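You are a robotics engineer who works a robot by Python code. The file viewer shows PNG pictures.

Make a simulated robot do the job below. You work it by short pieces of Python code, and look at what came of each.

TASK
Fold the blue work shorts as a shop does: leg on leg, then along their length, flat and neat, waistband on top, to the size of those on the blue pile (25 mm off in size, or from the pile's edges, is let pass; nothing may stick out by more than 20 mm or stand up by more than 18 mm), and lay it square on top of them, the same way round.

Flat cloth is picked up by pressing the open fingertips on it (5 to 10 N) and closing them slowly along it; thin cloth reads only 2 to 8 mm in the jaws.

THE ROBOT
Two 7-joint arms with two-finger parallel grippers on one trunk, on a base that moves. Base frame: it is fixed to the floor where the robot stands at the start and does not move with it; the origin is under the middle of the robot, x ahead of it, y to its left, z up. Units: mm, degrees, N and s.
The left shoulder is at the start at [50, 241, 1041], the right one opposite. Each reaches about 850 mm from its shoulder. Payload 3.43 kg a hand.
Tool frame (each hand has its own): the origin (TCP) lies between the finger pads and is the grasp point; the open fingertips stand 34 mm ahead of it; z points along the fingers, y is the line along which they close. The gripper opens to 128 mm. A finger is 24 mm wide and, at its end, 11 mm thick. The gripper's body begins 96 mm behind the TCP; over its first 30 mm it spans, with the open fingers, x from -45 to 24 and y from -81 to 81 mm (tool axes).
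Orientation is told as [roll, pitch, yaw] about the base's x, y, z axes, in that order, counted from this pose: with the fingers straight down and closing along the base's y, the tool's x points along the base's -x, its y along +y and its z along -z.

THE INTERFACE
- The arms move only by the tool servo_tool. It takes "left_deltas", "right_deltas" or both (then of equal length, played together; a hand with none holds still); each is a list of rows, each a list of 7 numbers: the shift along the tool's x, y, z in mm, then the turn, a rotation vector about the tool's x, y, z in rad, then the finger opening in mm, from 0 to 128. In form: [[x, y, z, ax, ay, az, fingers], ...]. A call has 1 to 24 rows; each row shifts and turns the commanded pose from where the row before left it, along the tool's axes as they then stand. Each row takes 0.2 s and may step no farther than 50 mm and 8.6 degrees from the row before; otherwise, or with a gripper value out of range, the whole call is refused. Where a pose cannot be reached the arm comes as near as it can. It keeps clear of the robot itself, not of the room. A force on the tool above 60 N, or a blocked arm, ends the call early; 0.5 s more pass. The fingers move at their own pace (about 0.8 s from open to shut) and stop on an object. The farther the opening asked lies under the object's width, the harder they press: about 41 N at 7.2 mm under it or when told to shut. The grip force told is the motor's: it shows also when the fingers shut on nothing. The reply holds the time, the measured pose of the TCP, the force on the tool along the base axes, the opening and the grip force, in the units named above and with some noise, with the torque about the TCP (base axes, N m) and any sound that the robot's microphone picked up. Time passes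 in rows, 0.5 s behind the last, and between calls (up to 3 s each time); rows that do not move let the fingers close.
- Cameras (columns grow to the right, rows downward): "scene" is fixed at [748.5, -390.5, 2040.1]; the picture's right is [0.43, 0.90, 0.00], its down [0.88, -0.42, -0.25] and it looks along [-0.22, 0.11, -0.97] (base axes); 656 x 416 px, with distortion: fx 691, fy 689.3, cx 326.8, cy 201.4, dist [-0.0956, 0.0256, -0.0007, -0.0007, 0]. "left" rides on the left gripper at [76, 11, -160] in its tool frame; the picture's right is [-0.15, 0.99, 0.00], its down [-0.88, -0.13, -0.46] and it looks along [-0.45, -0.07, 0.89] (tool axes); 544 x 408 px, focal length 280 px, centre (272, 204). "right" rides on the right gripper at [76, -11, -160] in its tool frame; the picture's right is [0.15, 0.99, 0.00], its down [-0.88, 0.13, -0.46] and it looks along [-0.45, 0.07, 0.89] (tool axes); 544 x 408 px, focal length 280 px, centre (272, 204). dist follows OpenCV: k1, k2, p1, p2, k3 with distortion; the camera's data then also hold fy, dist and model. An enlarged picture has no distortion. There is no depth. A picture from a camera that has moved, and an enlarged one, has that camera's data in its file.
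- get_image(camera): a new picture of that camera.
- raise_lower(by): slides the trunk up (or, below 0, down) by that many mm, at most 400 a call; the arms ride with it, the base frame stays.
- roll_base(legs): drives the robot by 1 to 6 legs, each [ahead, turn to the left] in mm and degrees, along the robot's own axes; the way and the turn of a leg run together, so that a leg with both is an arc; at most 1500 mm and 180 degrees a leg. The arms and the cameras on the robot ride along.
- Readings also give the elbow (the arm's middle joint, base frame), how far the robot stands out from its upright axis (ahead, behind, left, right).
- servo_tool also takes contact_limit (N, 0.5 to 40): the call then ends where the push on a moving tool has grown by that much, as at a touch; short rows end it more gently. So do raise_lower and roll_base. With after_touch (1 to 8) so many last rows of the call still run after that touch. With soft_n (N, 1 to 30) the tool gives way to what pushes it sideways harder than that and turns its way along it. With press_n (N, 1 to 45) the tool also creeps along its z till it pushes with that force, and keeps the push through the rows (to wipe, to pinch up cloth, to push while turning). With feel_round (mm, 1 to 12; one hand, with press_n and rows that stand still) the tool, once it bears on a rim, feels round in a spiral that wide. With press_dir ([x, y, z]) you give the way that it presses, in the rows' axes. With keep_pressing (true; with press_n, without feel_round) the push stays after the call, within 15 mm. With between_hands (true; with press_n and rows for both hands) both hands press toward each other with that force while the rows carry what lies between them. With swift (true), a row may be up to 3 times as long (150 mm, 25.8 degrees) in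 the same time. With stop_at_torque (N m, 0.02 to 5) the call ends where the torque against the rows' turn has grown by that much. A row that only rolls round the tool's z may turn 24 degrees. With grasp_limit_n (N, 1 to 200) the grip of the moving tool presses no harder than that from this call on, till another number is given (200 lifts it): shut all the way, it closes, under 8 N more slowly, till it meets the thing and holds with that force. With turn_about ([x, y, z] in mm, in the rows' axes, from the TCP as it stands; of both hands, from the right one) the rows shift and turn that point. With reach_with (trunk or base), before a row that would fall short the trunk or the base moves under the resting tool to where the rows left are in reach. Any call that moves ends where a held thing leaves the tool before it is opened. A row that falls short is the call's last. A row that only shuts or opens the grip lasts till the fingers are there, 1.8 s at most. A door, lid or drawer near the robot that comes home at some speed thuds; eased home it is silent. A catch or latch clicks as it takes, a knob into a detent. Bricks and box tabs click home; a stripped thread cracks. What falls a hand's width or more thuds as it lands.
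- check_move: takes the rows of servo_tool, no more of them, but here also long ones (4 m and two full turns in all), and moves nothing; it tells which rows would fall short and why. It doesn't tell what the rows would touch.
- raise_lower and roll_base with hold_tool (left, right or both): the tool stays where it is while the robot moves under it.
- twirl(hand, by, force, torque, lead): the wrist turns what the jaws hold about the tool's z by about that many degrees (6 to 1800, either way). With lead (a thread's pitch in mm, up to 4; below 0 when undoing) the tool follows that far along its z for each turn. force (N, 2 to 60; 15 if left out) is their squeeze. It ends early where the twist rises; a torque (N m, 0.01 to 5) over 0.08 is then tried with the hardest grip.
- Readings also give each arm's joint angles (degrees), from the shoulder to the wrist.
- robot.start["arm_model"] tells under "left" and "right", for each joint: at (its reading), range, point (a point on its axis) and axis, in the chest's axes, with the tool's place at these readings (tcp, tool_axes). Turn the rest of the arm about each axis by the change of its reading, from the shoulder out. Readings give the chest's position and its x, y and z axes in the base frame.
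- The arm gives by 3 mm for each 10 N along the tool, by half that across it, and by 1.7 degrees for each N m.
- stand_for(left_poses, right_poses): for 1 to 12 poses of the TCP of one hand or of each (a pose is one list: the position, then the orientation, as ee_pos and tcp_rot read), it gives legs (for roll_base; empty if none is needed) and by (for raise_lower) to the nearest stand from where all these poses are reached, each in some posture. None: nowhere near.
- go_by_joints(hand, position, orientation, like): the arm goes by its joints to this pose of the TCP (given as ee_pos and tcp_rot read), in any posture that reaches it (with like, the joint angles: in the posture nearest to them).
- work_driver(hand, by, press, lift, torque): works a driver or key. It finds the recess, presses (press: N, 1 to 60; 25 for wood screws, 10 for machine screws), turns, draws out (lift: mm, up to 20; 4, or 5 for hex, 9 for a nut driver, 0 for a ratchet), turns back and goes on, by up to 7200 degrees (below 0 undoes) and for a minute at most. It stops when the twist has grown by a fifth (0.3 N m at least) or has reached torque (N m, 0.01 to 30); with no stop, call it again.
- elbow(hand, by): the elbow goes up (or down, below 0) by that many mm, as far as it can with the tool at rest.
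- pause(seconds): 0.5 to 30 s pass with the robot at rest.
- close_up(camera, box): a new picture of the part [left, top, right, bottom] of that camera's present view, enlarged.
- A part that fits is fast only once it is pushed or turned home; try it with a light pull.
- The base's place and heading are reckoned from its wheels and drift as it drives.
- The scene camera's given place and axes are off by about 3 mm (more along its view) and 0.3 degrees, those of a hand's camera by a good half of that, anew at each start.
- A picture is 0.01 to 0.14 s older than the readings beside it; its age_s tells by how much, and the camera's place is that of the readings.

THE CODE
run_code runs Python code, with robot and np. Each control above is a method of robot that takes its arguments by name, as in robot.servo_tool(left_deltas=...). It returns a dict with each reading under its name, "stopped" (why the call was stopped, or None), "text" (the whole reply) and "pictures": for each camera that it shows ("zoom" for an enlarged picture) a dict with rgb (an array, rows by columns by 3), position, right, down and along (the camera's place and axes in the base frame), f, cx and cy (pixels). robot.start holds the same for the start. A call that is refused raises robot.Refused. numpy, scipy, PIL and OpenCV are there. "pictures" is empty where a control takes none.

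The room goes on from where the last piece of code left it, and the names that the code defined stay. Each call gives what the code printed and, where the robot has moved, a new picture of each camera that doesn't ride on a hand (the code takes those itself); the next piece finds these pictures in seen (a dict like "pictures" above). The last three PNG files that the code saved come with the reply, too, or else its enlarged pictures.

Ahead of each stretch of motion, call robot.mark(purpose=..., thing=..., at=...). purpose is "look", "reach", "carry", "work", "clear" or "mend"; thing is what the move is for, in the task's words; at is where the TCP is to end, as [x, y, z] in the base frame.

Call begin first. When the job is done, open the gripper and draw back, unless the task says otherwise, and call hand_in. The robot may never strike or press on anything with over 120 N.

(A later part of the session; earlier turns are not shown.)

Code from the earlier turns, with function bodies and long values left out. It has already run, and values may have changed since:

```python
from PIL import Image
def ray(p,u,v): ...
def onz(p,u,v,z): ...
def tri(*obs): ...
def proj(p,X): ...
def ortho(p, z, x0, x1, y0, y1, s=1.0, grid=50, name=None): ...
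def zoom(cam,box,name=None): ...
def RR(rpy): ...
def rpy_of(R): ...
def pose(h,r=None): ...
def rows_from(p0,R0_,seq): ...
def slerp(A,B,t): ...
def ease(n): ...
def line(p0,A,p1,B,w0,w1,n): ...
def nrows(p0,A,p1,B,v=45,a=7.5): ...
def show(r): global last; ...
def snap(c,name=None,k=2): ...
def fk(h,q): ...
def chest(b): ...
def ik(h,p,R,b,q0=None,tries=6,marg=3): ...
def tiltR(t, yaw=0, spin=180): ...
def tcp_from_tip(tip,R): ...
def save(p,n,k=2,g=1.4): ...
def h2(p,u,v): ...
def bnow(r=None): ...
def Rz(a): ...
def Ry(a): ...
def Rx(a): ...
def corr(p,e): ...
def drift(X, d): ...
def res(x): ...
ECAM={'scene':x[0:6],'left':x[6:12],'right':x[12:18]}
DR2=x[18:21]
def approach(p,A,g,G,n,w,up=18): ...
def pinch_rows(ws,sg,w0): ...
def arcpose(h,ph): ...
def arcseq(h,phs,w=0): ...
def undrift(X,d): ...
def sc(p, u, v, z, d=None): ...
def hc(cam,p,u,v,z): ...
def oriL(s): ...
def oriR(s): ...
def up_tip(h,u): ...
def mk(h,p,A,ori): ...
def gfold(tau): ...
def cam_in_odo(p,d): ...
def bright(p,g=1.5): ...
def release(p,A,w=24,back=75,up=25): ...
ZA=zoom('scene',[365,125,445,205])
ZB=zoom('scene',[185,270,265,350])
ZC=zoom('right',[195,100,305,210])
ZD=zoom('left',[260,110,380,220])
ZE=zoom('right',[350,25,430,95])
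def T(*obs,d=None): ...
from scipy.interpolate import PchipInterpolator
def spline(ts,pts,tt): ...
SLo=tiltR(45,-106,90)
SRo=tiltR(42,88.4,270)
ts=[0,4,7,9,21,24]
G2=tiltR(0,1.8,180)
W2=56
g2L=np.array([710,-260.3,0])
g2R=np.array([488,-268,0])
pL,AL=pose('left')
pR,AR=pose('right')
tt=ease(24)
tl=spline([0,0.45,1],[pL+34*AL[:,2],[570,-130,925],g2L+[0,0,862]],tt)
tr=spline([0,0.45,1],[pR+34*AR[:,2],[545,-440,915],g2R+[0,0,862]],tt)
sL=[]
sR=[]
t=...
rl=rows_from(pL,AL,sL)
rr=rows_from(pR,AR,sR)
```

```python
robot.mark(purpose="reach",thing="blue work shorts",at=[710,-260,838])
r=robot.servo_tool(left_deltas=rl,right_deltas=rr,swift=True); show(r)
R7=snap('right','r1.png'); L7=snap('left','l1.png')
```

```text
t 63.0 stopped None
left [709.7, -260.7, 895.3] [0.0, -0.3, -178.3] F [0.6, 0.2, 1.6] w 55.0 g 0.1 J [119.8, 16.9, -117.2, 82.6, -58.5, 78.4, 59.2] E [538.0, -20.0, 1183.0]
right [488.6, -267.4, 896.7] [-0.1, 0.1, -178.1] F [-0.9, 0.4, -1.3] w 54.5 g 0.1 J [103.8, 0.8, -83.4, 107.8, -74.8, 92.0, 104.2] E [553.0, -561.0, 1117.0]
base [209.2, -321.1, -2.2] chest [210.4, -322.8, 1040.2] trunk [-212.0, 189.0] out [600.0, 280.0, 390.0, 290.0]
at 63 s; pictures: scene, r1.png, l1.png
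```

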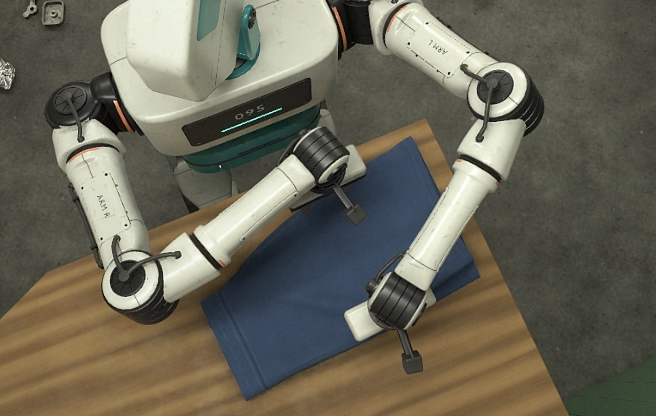

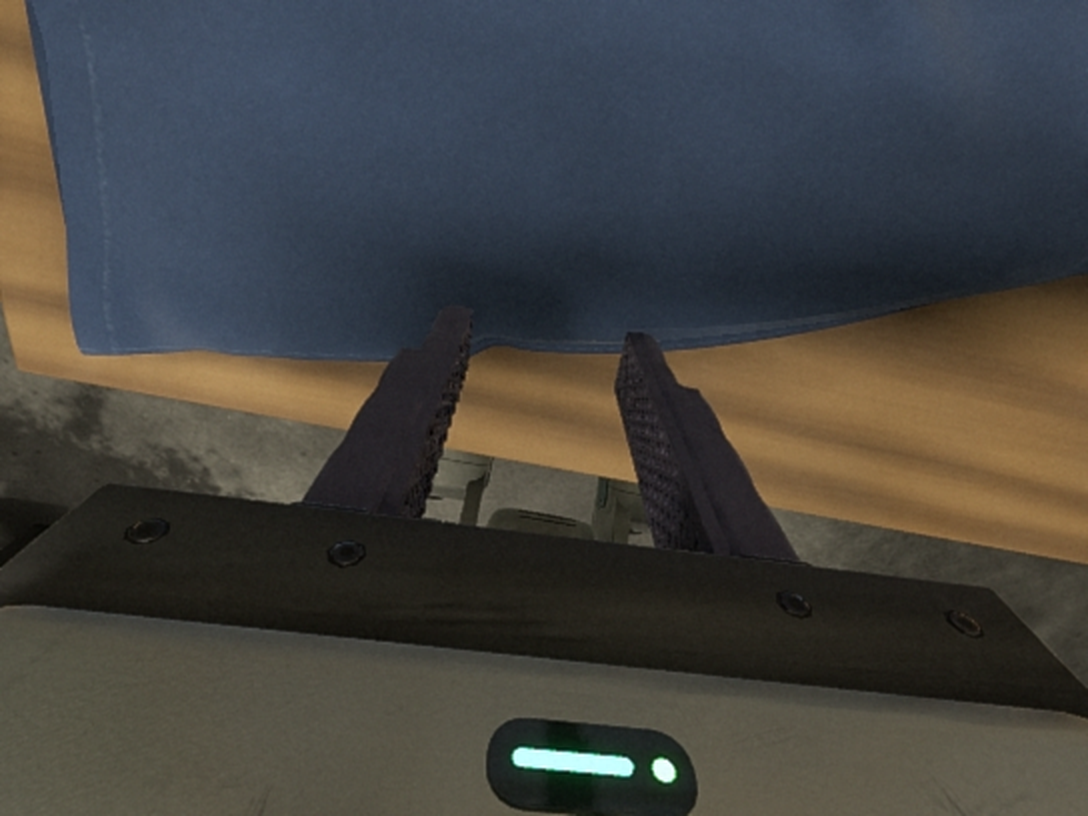

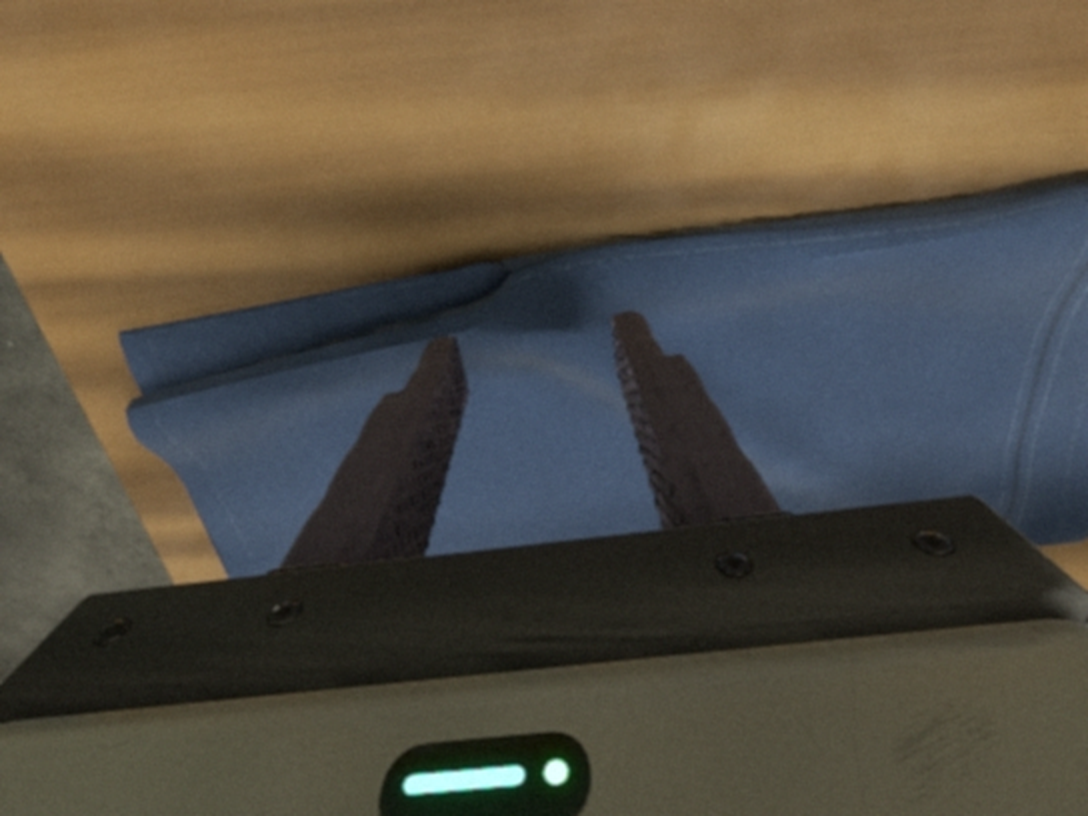

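```python
print('notch',hc('right',R7,490,346,805),'hem',hc('right',R7,81,354,815),'edge',hc('right',R7,620,351,805))
print('crotch',hc('left',L7,508,272,810),'low inner hem',hc('left',L7,119,332,804),'fold',hc('left',L7,700,229,808))
ZF=zoom('left',[40,110,300,260]); save(ZF,'z1.png',g=1.9)
ZG=zoom('left',[45,155,125,245]); save(ZG,'z2.png',g=1.9)
```

```text
notch [ 463.1 -245.6  805. ] hem [429.4 -59.8 815. ] edge [ 471.7 -307.6  805. ]
crotch [ 728.5 -247.6  810. ] low inner hem [720.4 -61.4 804. ] fold [ 736.6 -331.2  808. ]
at 63 s; pictures: z1.png, z2.png
```

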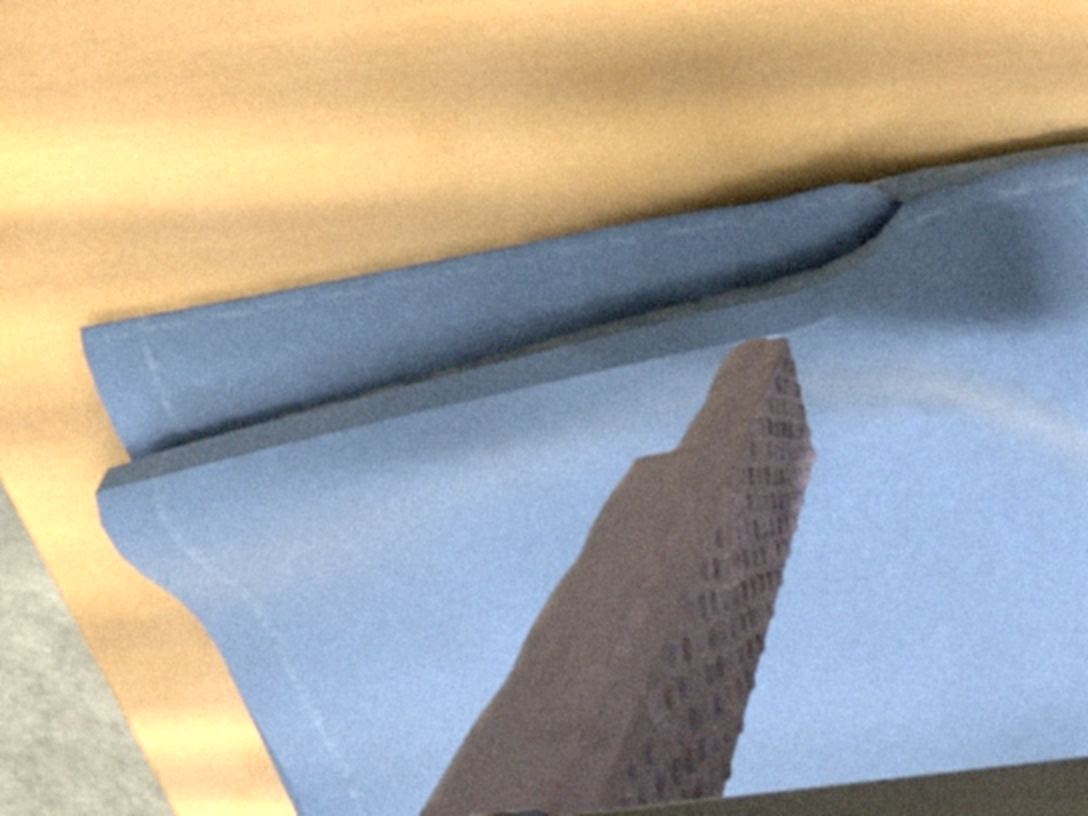

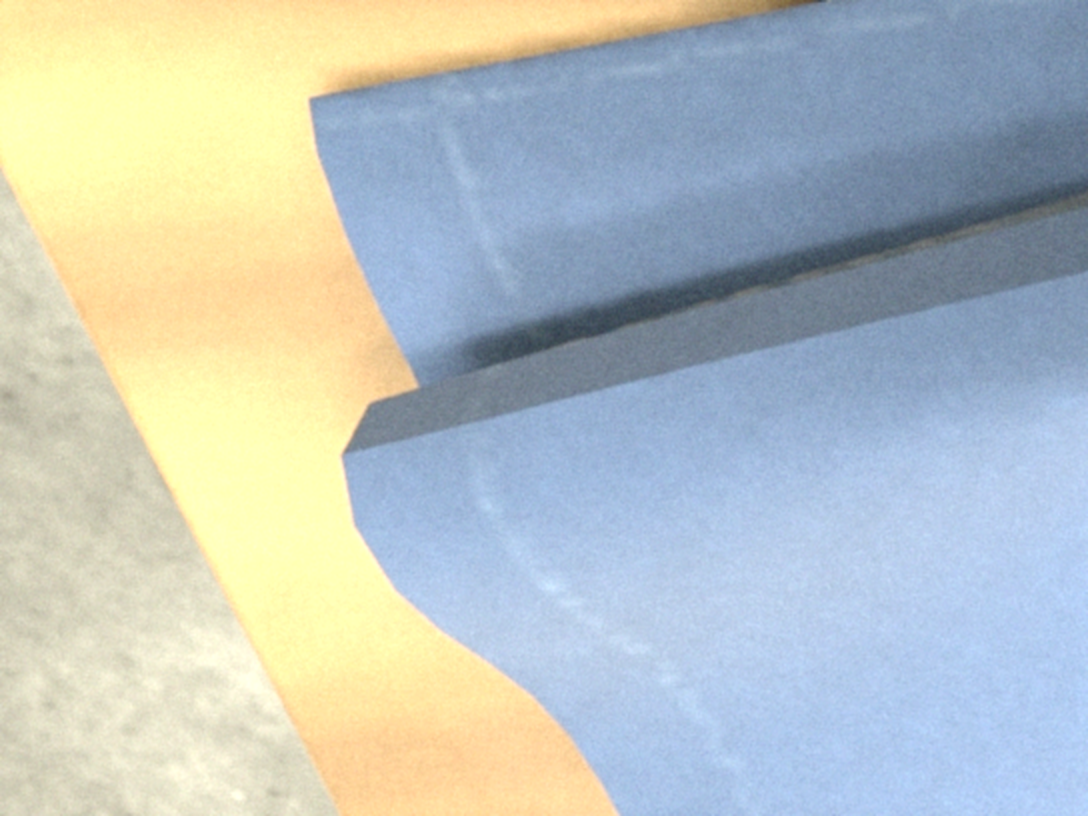

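```python
pL,AL=pose('left'); pR,AR=pose('right')
gL=np.array([698,-260.5,843.]); gR=np.array([487,-267.5,843.])
sL=approach(pL,AL,gL,G2,5,W2); sR=approach(pR,AR,gR,G2,5,W2)
robot.mark(purpose="reach",thing="blue work shorts",at=[698,-260.5,838])
r=robot.servo_tool(left_deltas=rows_from(pL,AL,sL),right_deltas=rows_from(pR,AR,sR)); show(r)
st=[[0,0,0,0,0,0,W2]]*6
r=robot.servo_tool(left_deltas=st,right_deltas=st,press_n=8.5); show(r)
R7=snap('right','r1.png'); L7=snap('left','l1.png')
```

```text
t 64.4 stopped None
left [698.2, -260.6, 843.3] [0.2, 0.2, -178.4] F [1.1, 0.4, 1.7] w 55.0 g 0.1 J [117.4, 17.4, -121.2, 88.7, -61.8, 70.3, 62.8] E [544.0, -18.0, 1170.0]
right [487.2, -267.7, 843.2] [0.1, -0.1, -178.6] F [0.1, -0.1, -1.0] w 54.5 g 0.2 J [99.2, 0.4, -89.7, 110.1, -81.1, 87.3, 105.9] E [558.0, -559.0, 1091.0]
base [209.2, -321.1, -2.2] chest [210.5, -322.9, 1040.7] trunk [-212.0, 189.0] out [580.0, 280.0, 390.0, 290.0]
t 65.8 stopped None
left [698.2, -260.8, 838.9] [0.2, 0.4, -178.4] F [1.0, 0.5, 7.9] w 55.0 g 0.0 J [116.9, 17.3, -121.4, 88.8, -62.4, 69.8, 63.1] E [545.0, -18.0, 1168.0]
right [487.1, -267.7, 837.9] [0.0, 0.0, -178.6] F [0.6, -0.9, 8.6] w 54.5 g 0.1 J [98.7, 0.4, -90.3, 110.3, -81.9, 86.8, 106.1] E [559.0, -559.0, 1088.0]
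base [209.2, -321.1, -2.2] chest [209.9, -323.0, 1040.9] trunk [-212.0, 189.0] out [580.0, 280.0, 390.0, 290.0]
at 66 s; pictures: scene, r1.png, l1.png
```

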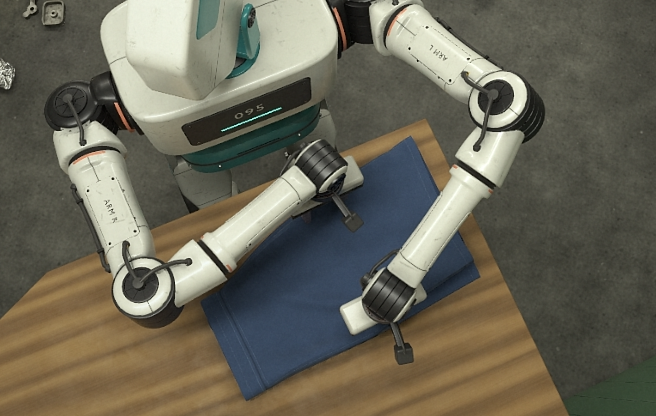

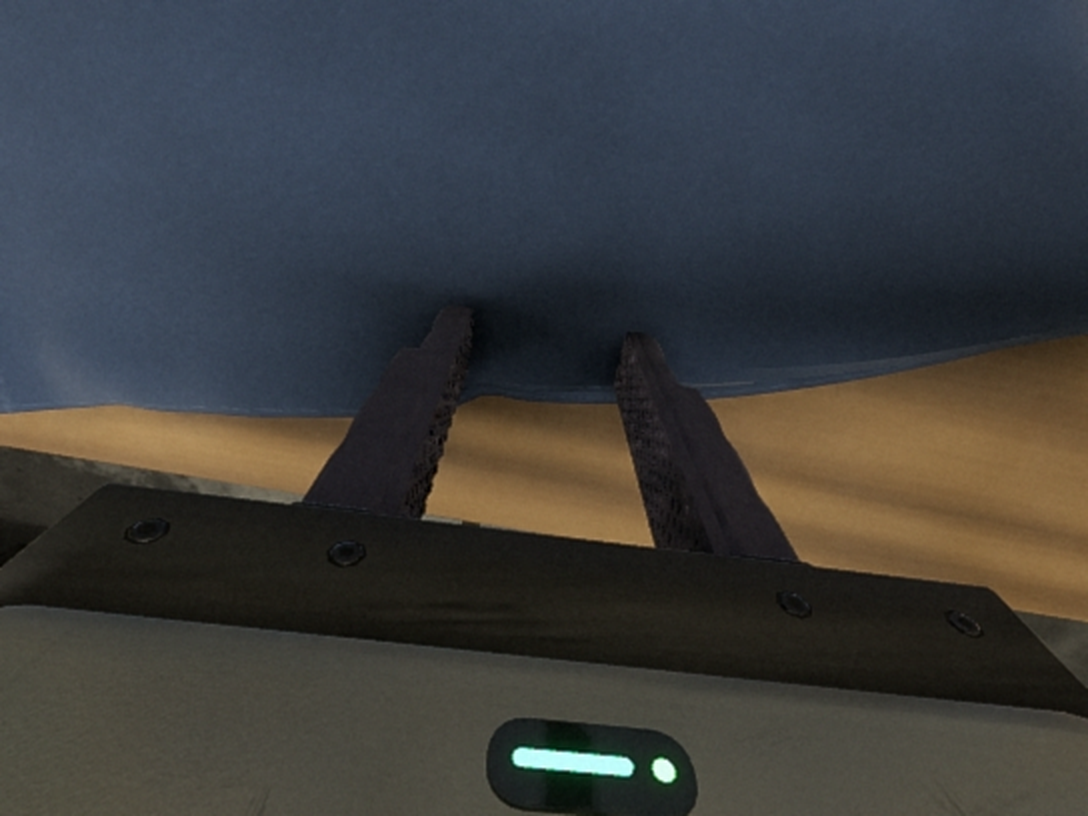

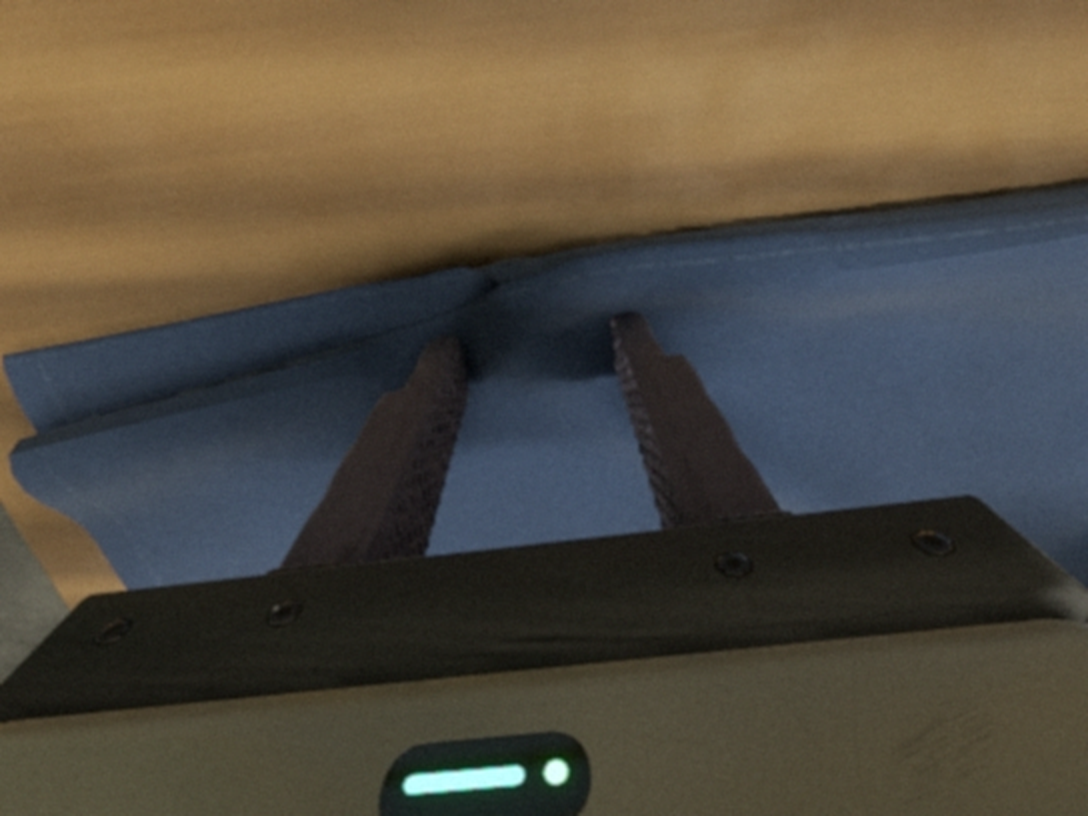

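```python
ws=[W2,52,48,44,40,36,32,28,24,20,16,12,6,0,0,0,0]
rows=[[0,0,0,0,0,0,w] for w in ws]
robot.mark(purpose="work",thing="blue work shorts",at=[698,-260.5,838])
r=robot.servo_tool(left_deltas=rows,right_deltas=rows,press_n=8.5); show(r)
R7=snap('right','r1.png'); L7=snap('left','l1.png')
ZS=zoom('scene',[160,100,560,416]); a=ortho(bright(cam_in_odo(ZS,DR2)),810,400,800,-580,-20,2.2,name='o1.png')
```

```text
t 72.1 stopped None
left [698.0, -261.7, 838.5] [0.0, 0.3, -178.2] F [-0.3, 0.8, 8.6] w 10.6 g 41.3 J [116.8, 17.0, -121.3, 88.6, -62.4, 69.9, 63.4] E [546.0, -19.0, 1166.9]
right [486.8, -266.8, 837.9] [-0.4, -0.2, -178.6] F [-0.6, 3.0, 7.6] w 3.6 g 40.7 J [98.6, 0.6, -90.2, 110.2, -81.9, 86.5, 105.9] E [559.0, -560.0, 1087.0]
base [209.1, -321.1, -2.2] chest [209.8, -323.0, 1040.8] trunk [-212.0, 189.0] out [580.0, 280.0, 390.0, 290.0]
at 72 s; pictures: scene, r1.png, l1.png, o1.png
```

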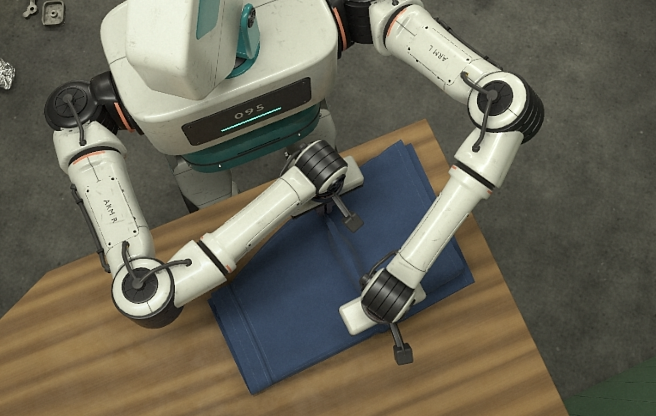

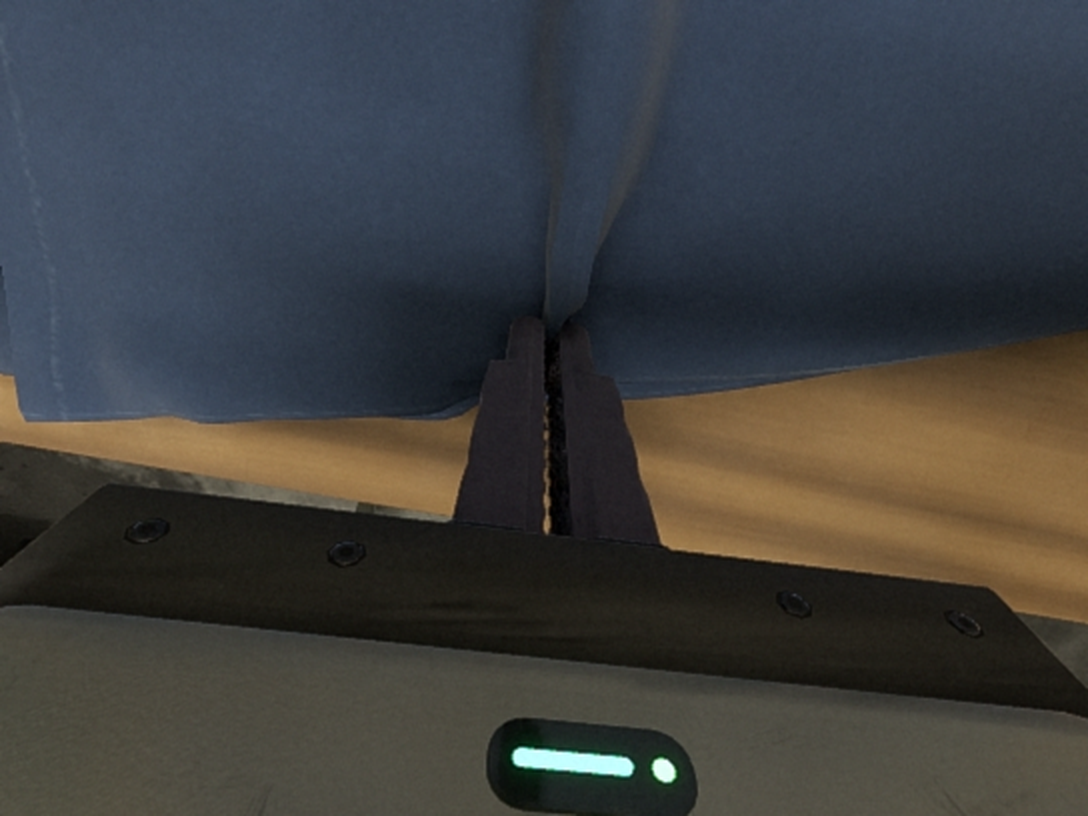

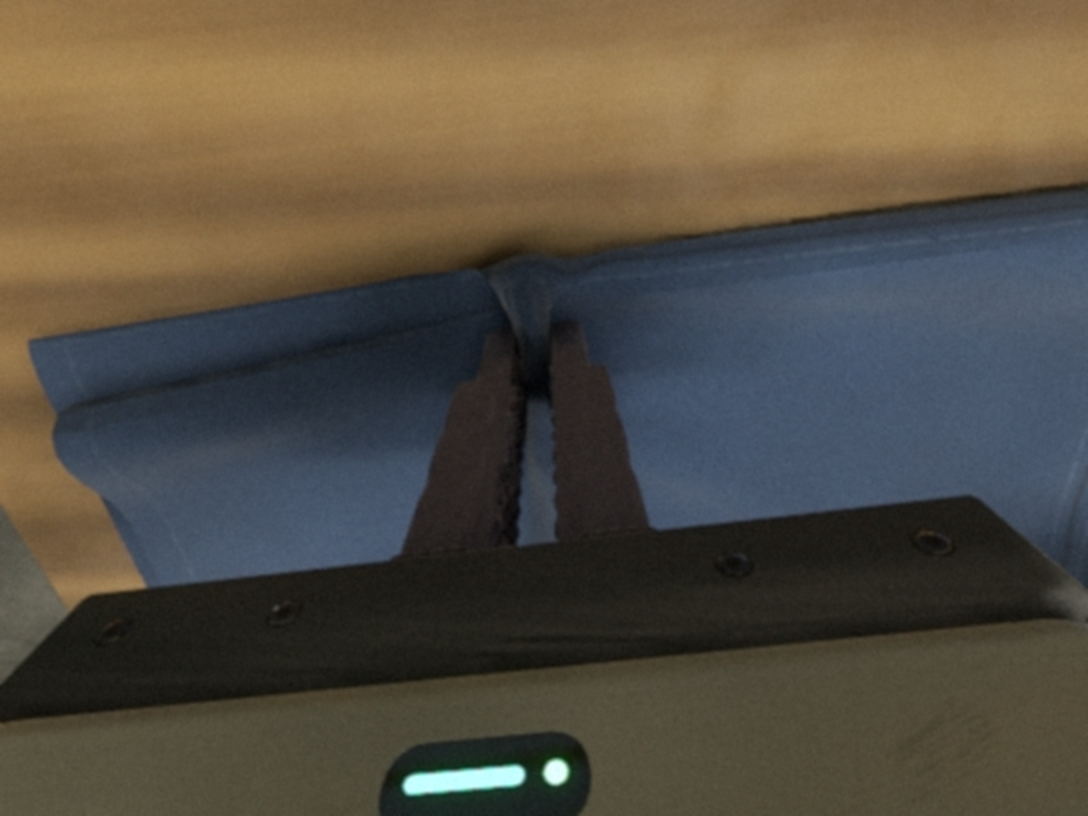

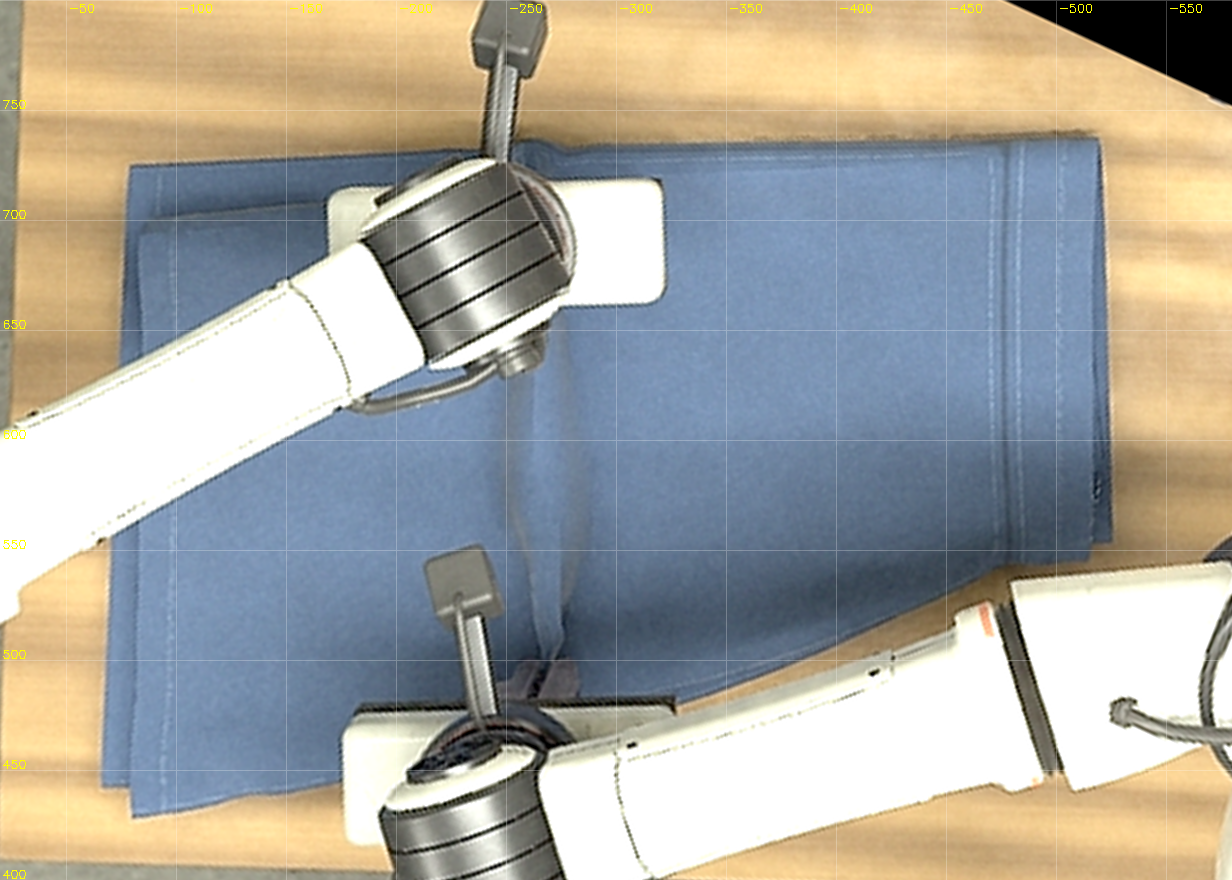

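```python
save(zoom('right',[200,110,360,230]),'z1.png',g=2.6); save(zoom('left',[200,105,340,210]),'z2.png',g=2.4); save(zoom('scene',[285,175,385,275]),'z3.png',g=1.9)
```

```text
at 72 s; pictures: z1.png, z2.png, z3.png
```

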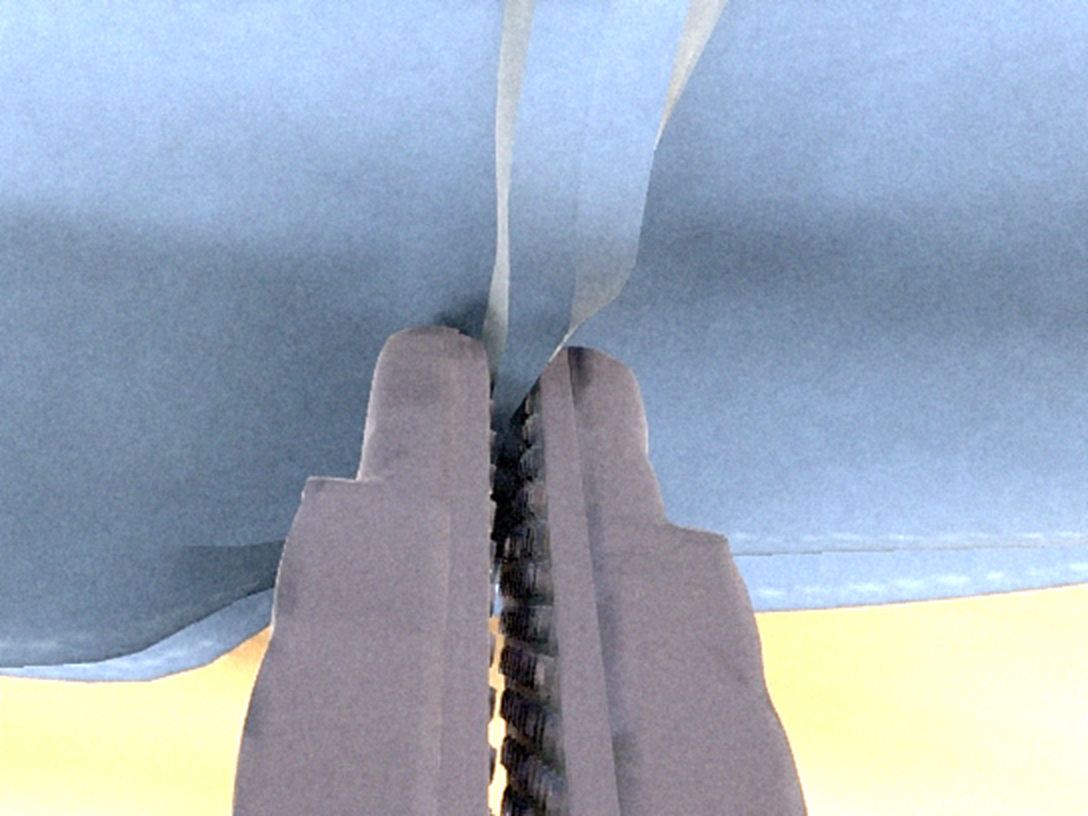

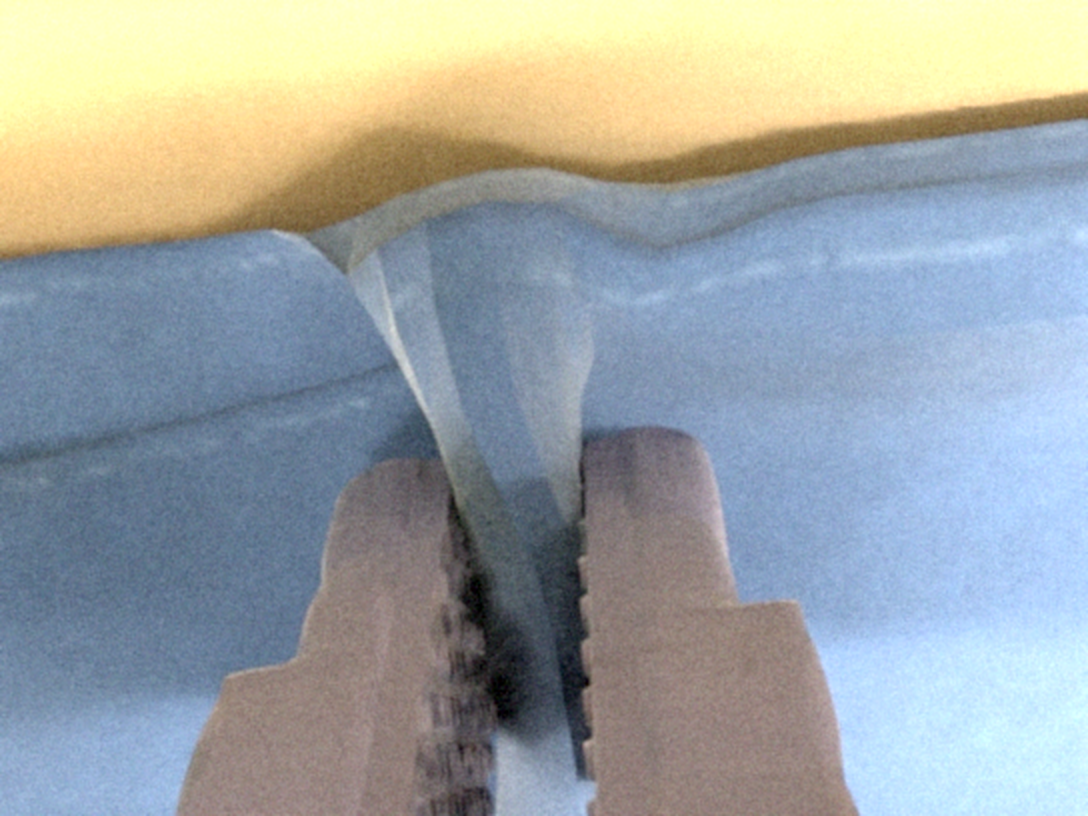

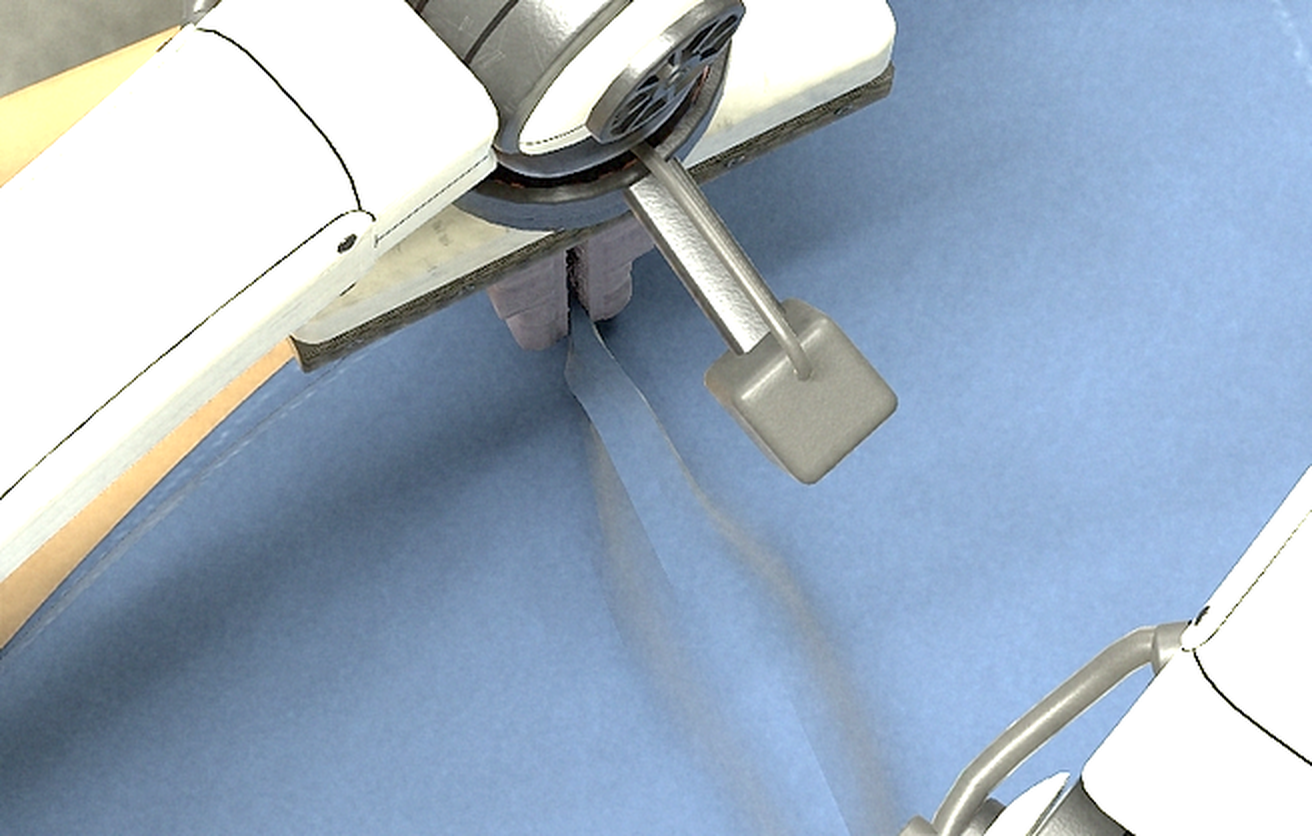

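```python
ws=[14,20,26,32,38,44,50,56,60,60]
robot.mark(purpose="mend",thing="blue work shorts",at=[487,-267,838])
r=robot.servo_tool(right_deltas=[[0,0,0,0,0,0,w] for w in ws],press_n=6); show(r)
save(zoom('right',[150,80,410,275]),'z1.png',g=2.4)
ZS=zoom('scene',[160,100,560,416]); a=ortho(bright(cam_in_odo(ZS,DR2)),810,400,800,-580,-20,2.2,name='o1.png')
```

```text
t 74.5 stopped None
left [698.0, -261.6, 838.5] [0.0, 0.3, -178.2] F [-0.3, 0.8, 8.4] w 10.6 g 41.0 J [116.8, 17.1, -121.3, 88.6, -62.4, 69.9, 63.4] E [546.0, -19.0, 1166.9]
right [486.8, -266.7, 838.3] [0.0, -0.3, -178.2] F [-1.3, 1.4, 5.2] w 60.0 g 0.0 J [98.6, 0.3, -90.2, 109.9, -81.6, 86.8, 105.5] E [559.0, -559.0, 1087.0]
base [209.1, -321.1, -2.2] chest [209.8, -323.0, 1040.8] trunk [-212.0, 189.0] out [580.0, 280.0, 390.0, 290.0]
at 75 s; pictures: scene, z1.png, o1.png
```

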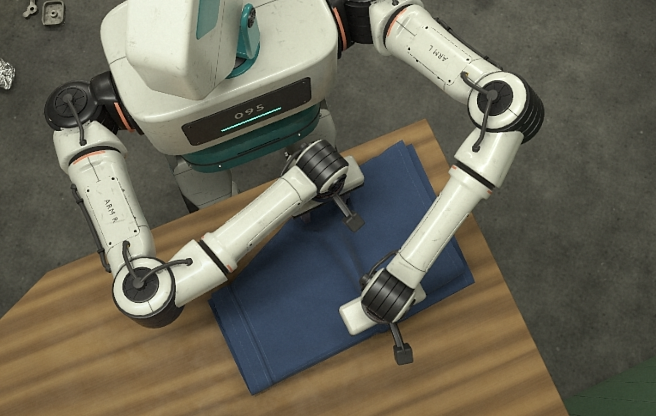

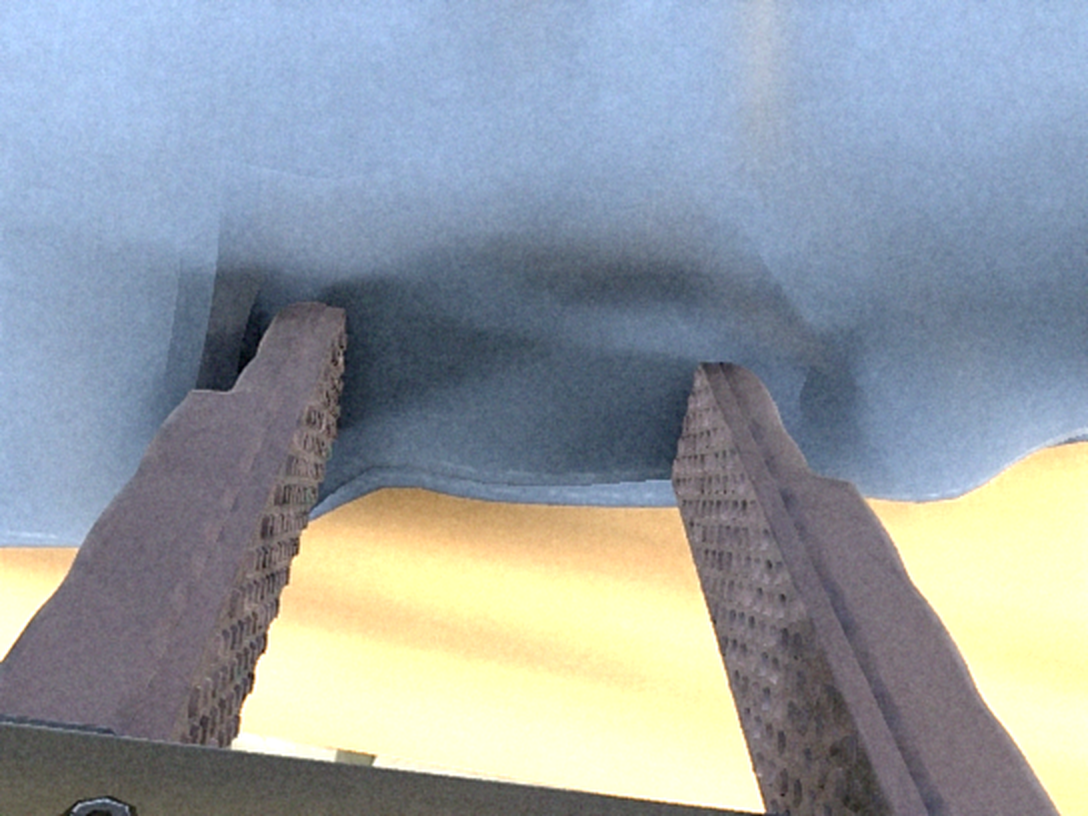

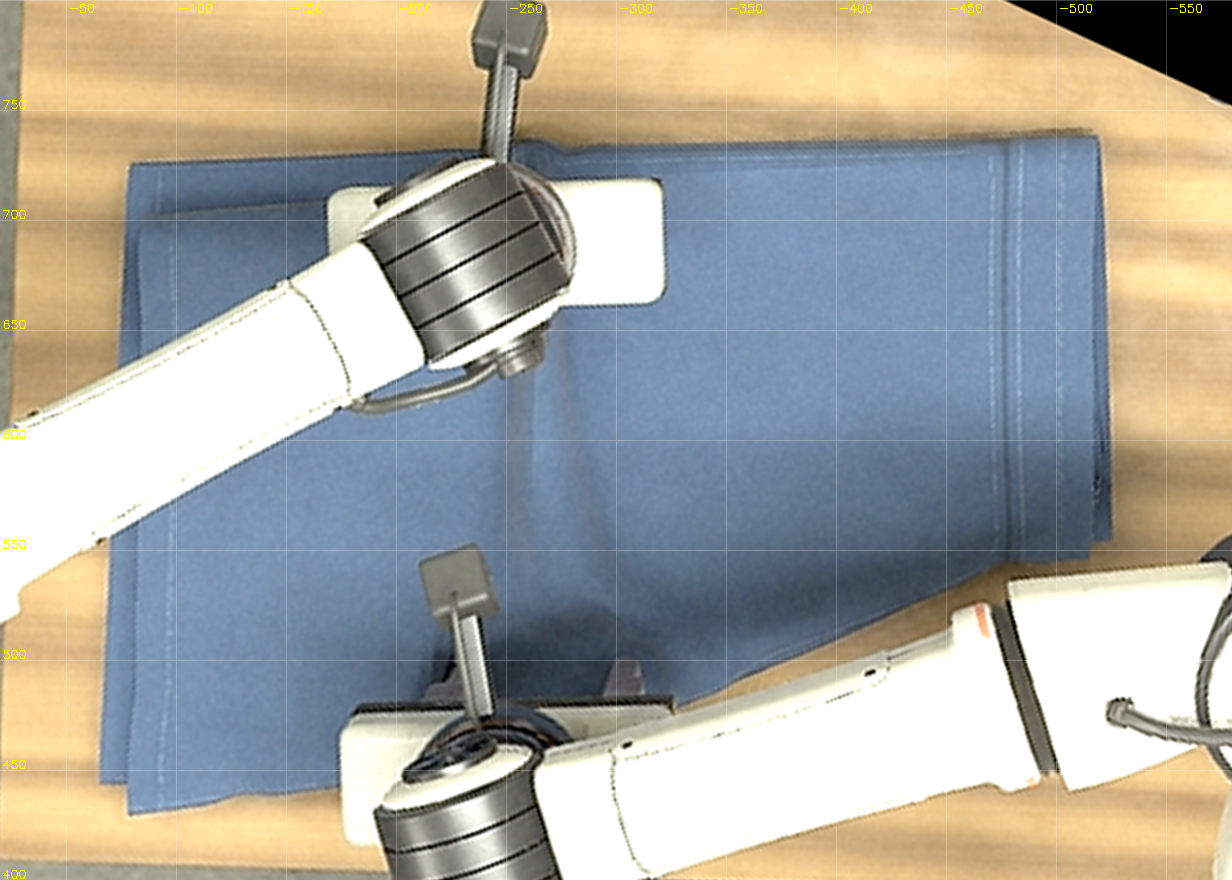

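```python
R8=snap('right')
a=ortho(bright(corr(R7,ECAM['right']),2.4),804,420,560,-420,-140,4.0,grid=20)
b_=ortho(bright(corr(R8,ECAM['right']),2.4),804,420,560,-420,-140,4.0,grid=20)
Image.fromarray(np.vstack([a,b_])).save('o1.png')
save(zoom('right',[100,110,440,260]),'z1.png',g=2.4)
```

```text
at 75 s; pictures: o1.png, z1.png
```

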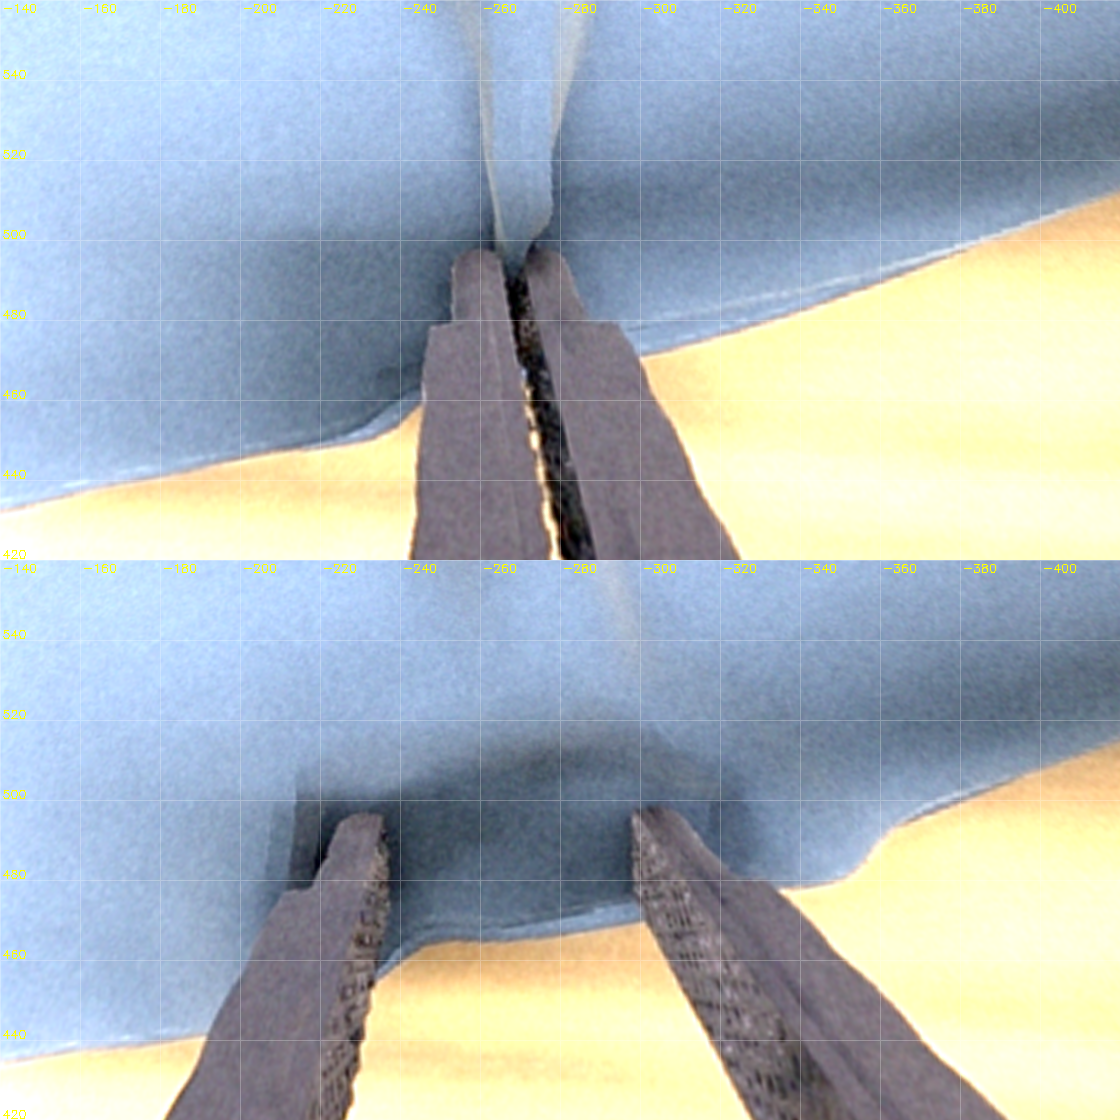

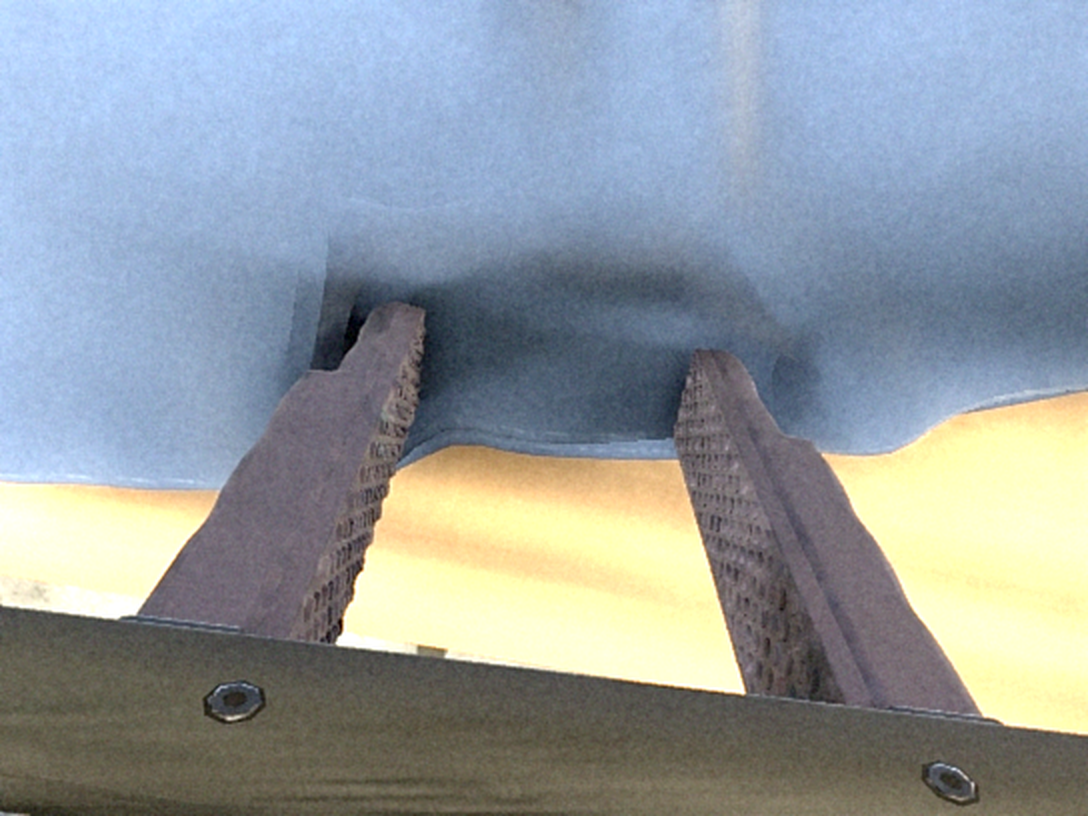

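```python
robot.mark(purpose="mend",thing="blue work shorts",at=[487,-267,838])
ws=[66,72,78,84,90,90]
r=robot.servo_tool(right_deltas=[[0,0,0,0,0,0,w] for w in ws],left_deltas=[[0,0,-3.0,0,0,0,0] for w in ws]); show(r)
save(zoom('right',[100,110,440,260]),'z1.png',g=2.4)
ZS=zoom('scene',[160,100,560,416]); a=ortho(bright(cam_in_odo(ZS,DR2)),810,400,800,-580,-20,2.2,name='o1.png'); L7=snap('left','l1.png')
```

```text
t 76.4 stopped None
left [697.5, -260.2, 851.8] [-0.1, 0.2, -178.2] F [-0.2, -1.3, -0.5] w 10.3 g 41.3 J [118.0, 17.5, -120.5, 88.5, -61.5, 71.6, 63.0] E [542.0, -17.0, 1173.0]
right [487.2, -266.6, 838.9] [0.0, -0.2, -178.3] F [0.6, -0.7, 2.6] w 89.8 g 0.1 J [98.8, 0.3, -90.2, 110.0, -81.6, 86.9, 105.6] E [559.0, -558.0, 1088.0]
base [209.2, -321.1, -2.2] chest [210.4, -322.9, 1040.8] trunk [-212.0, 189.0] out [580.0, 280.0, 390.0, 290.0]
at 77 s; pictures: scene, z1.png, o1.png, l1.png
```

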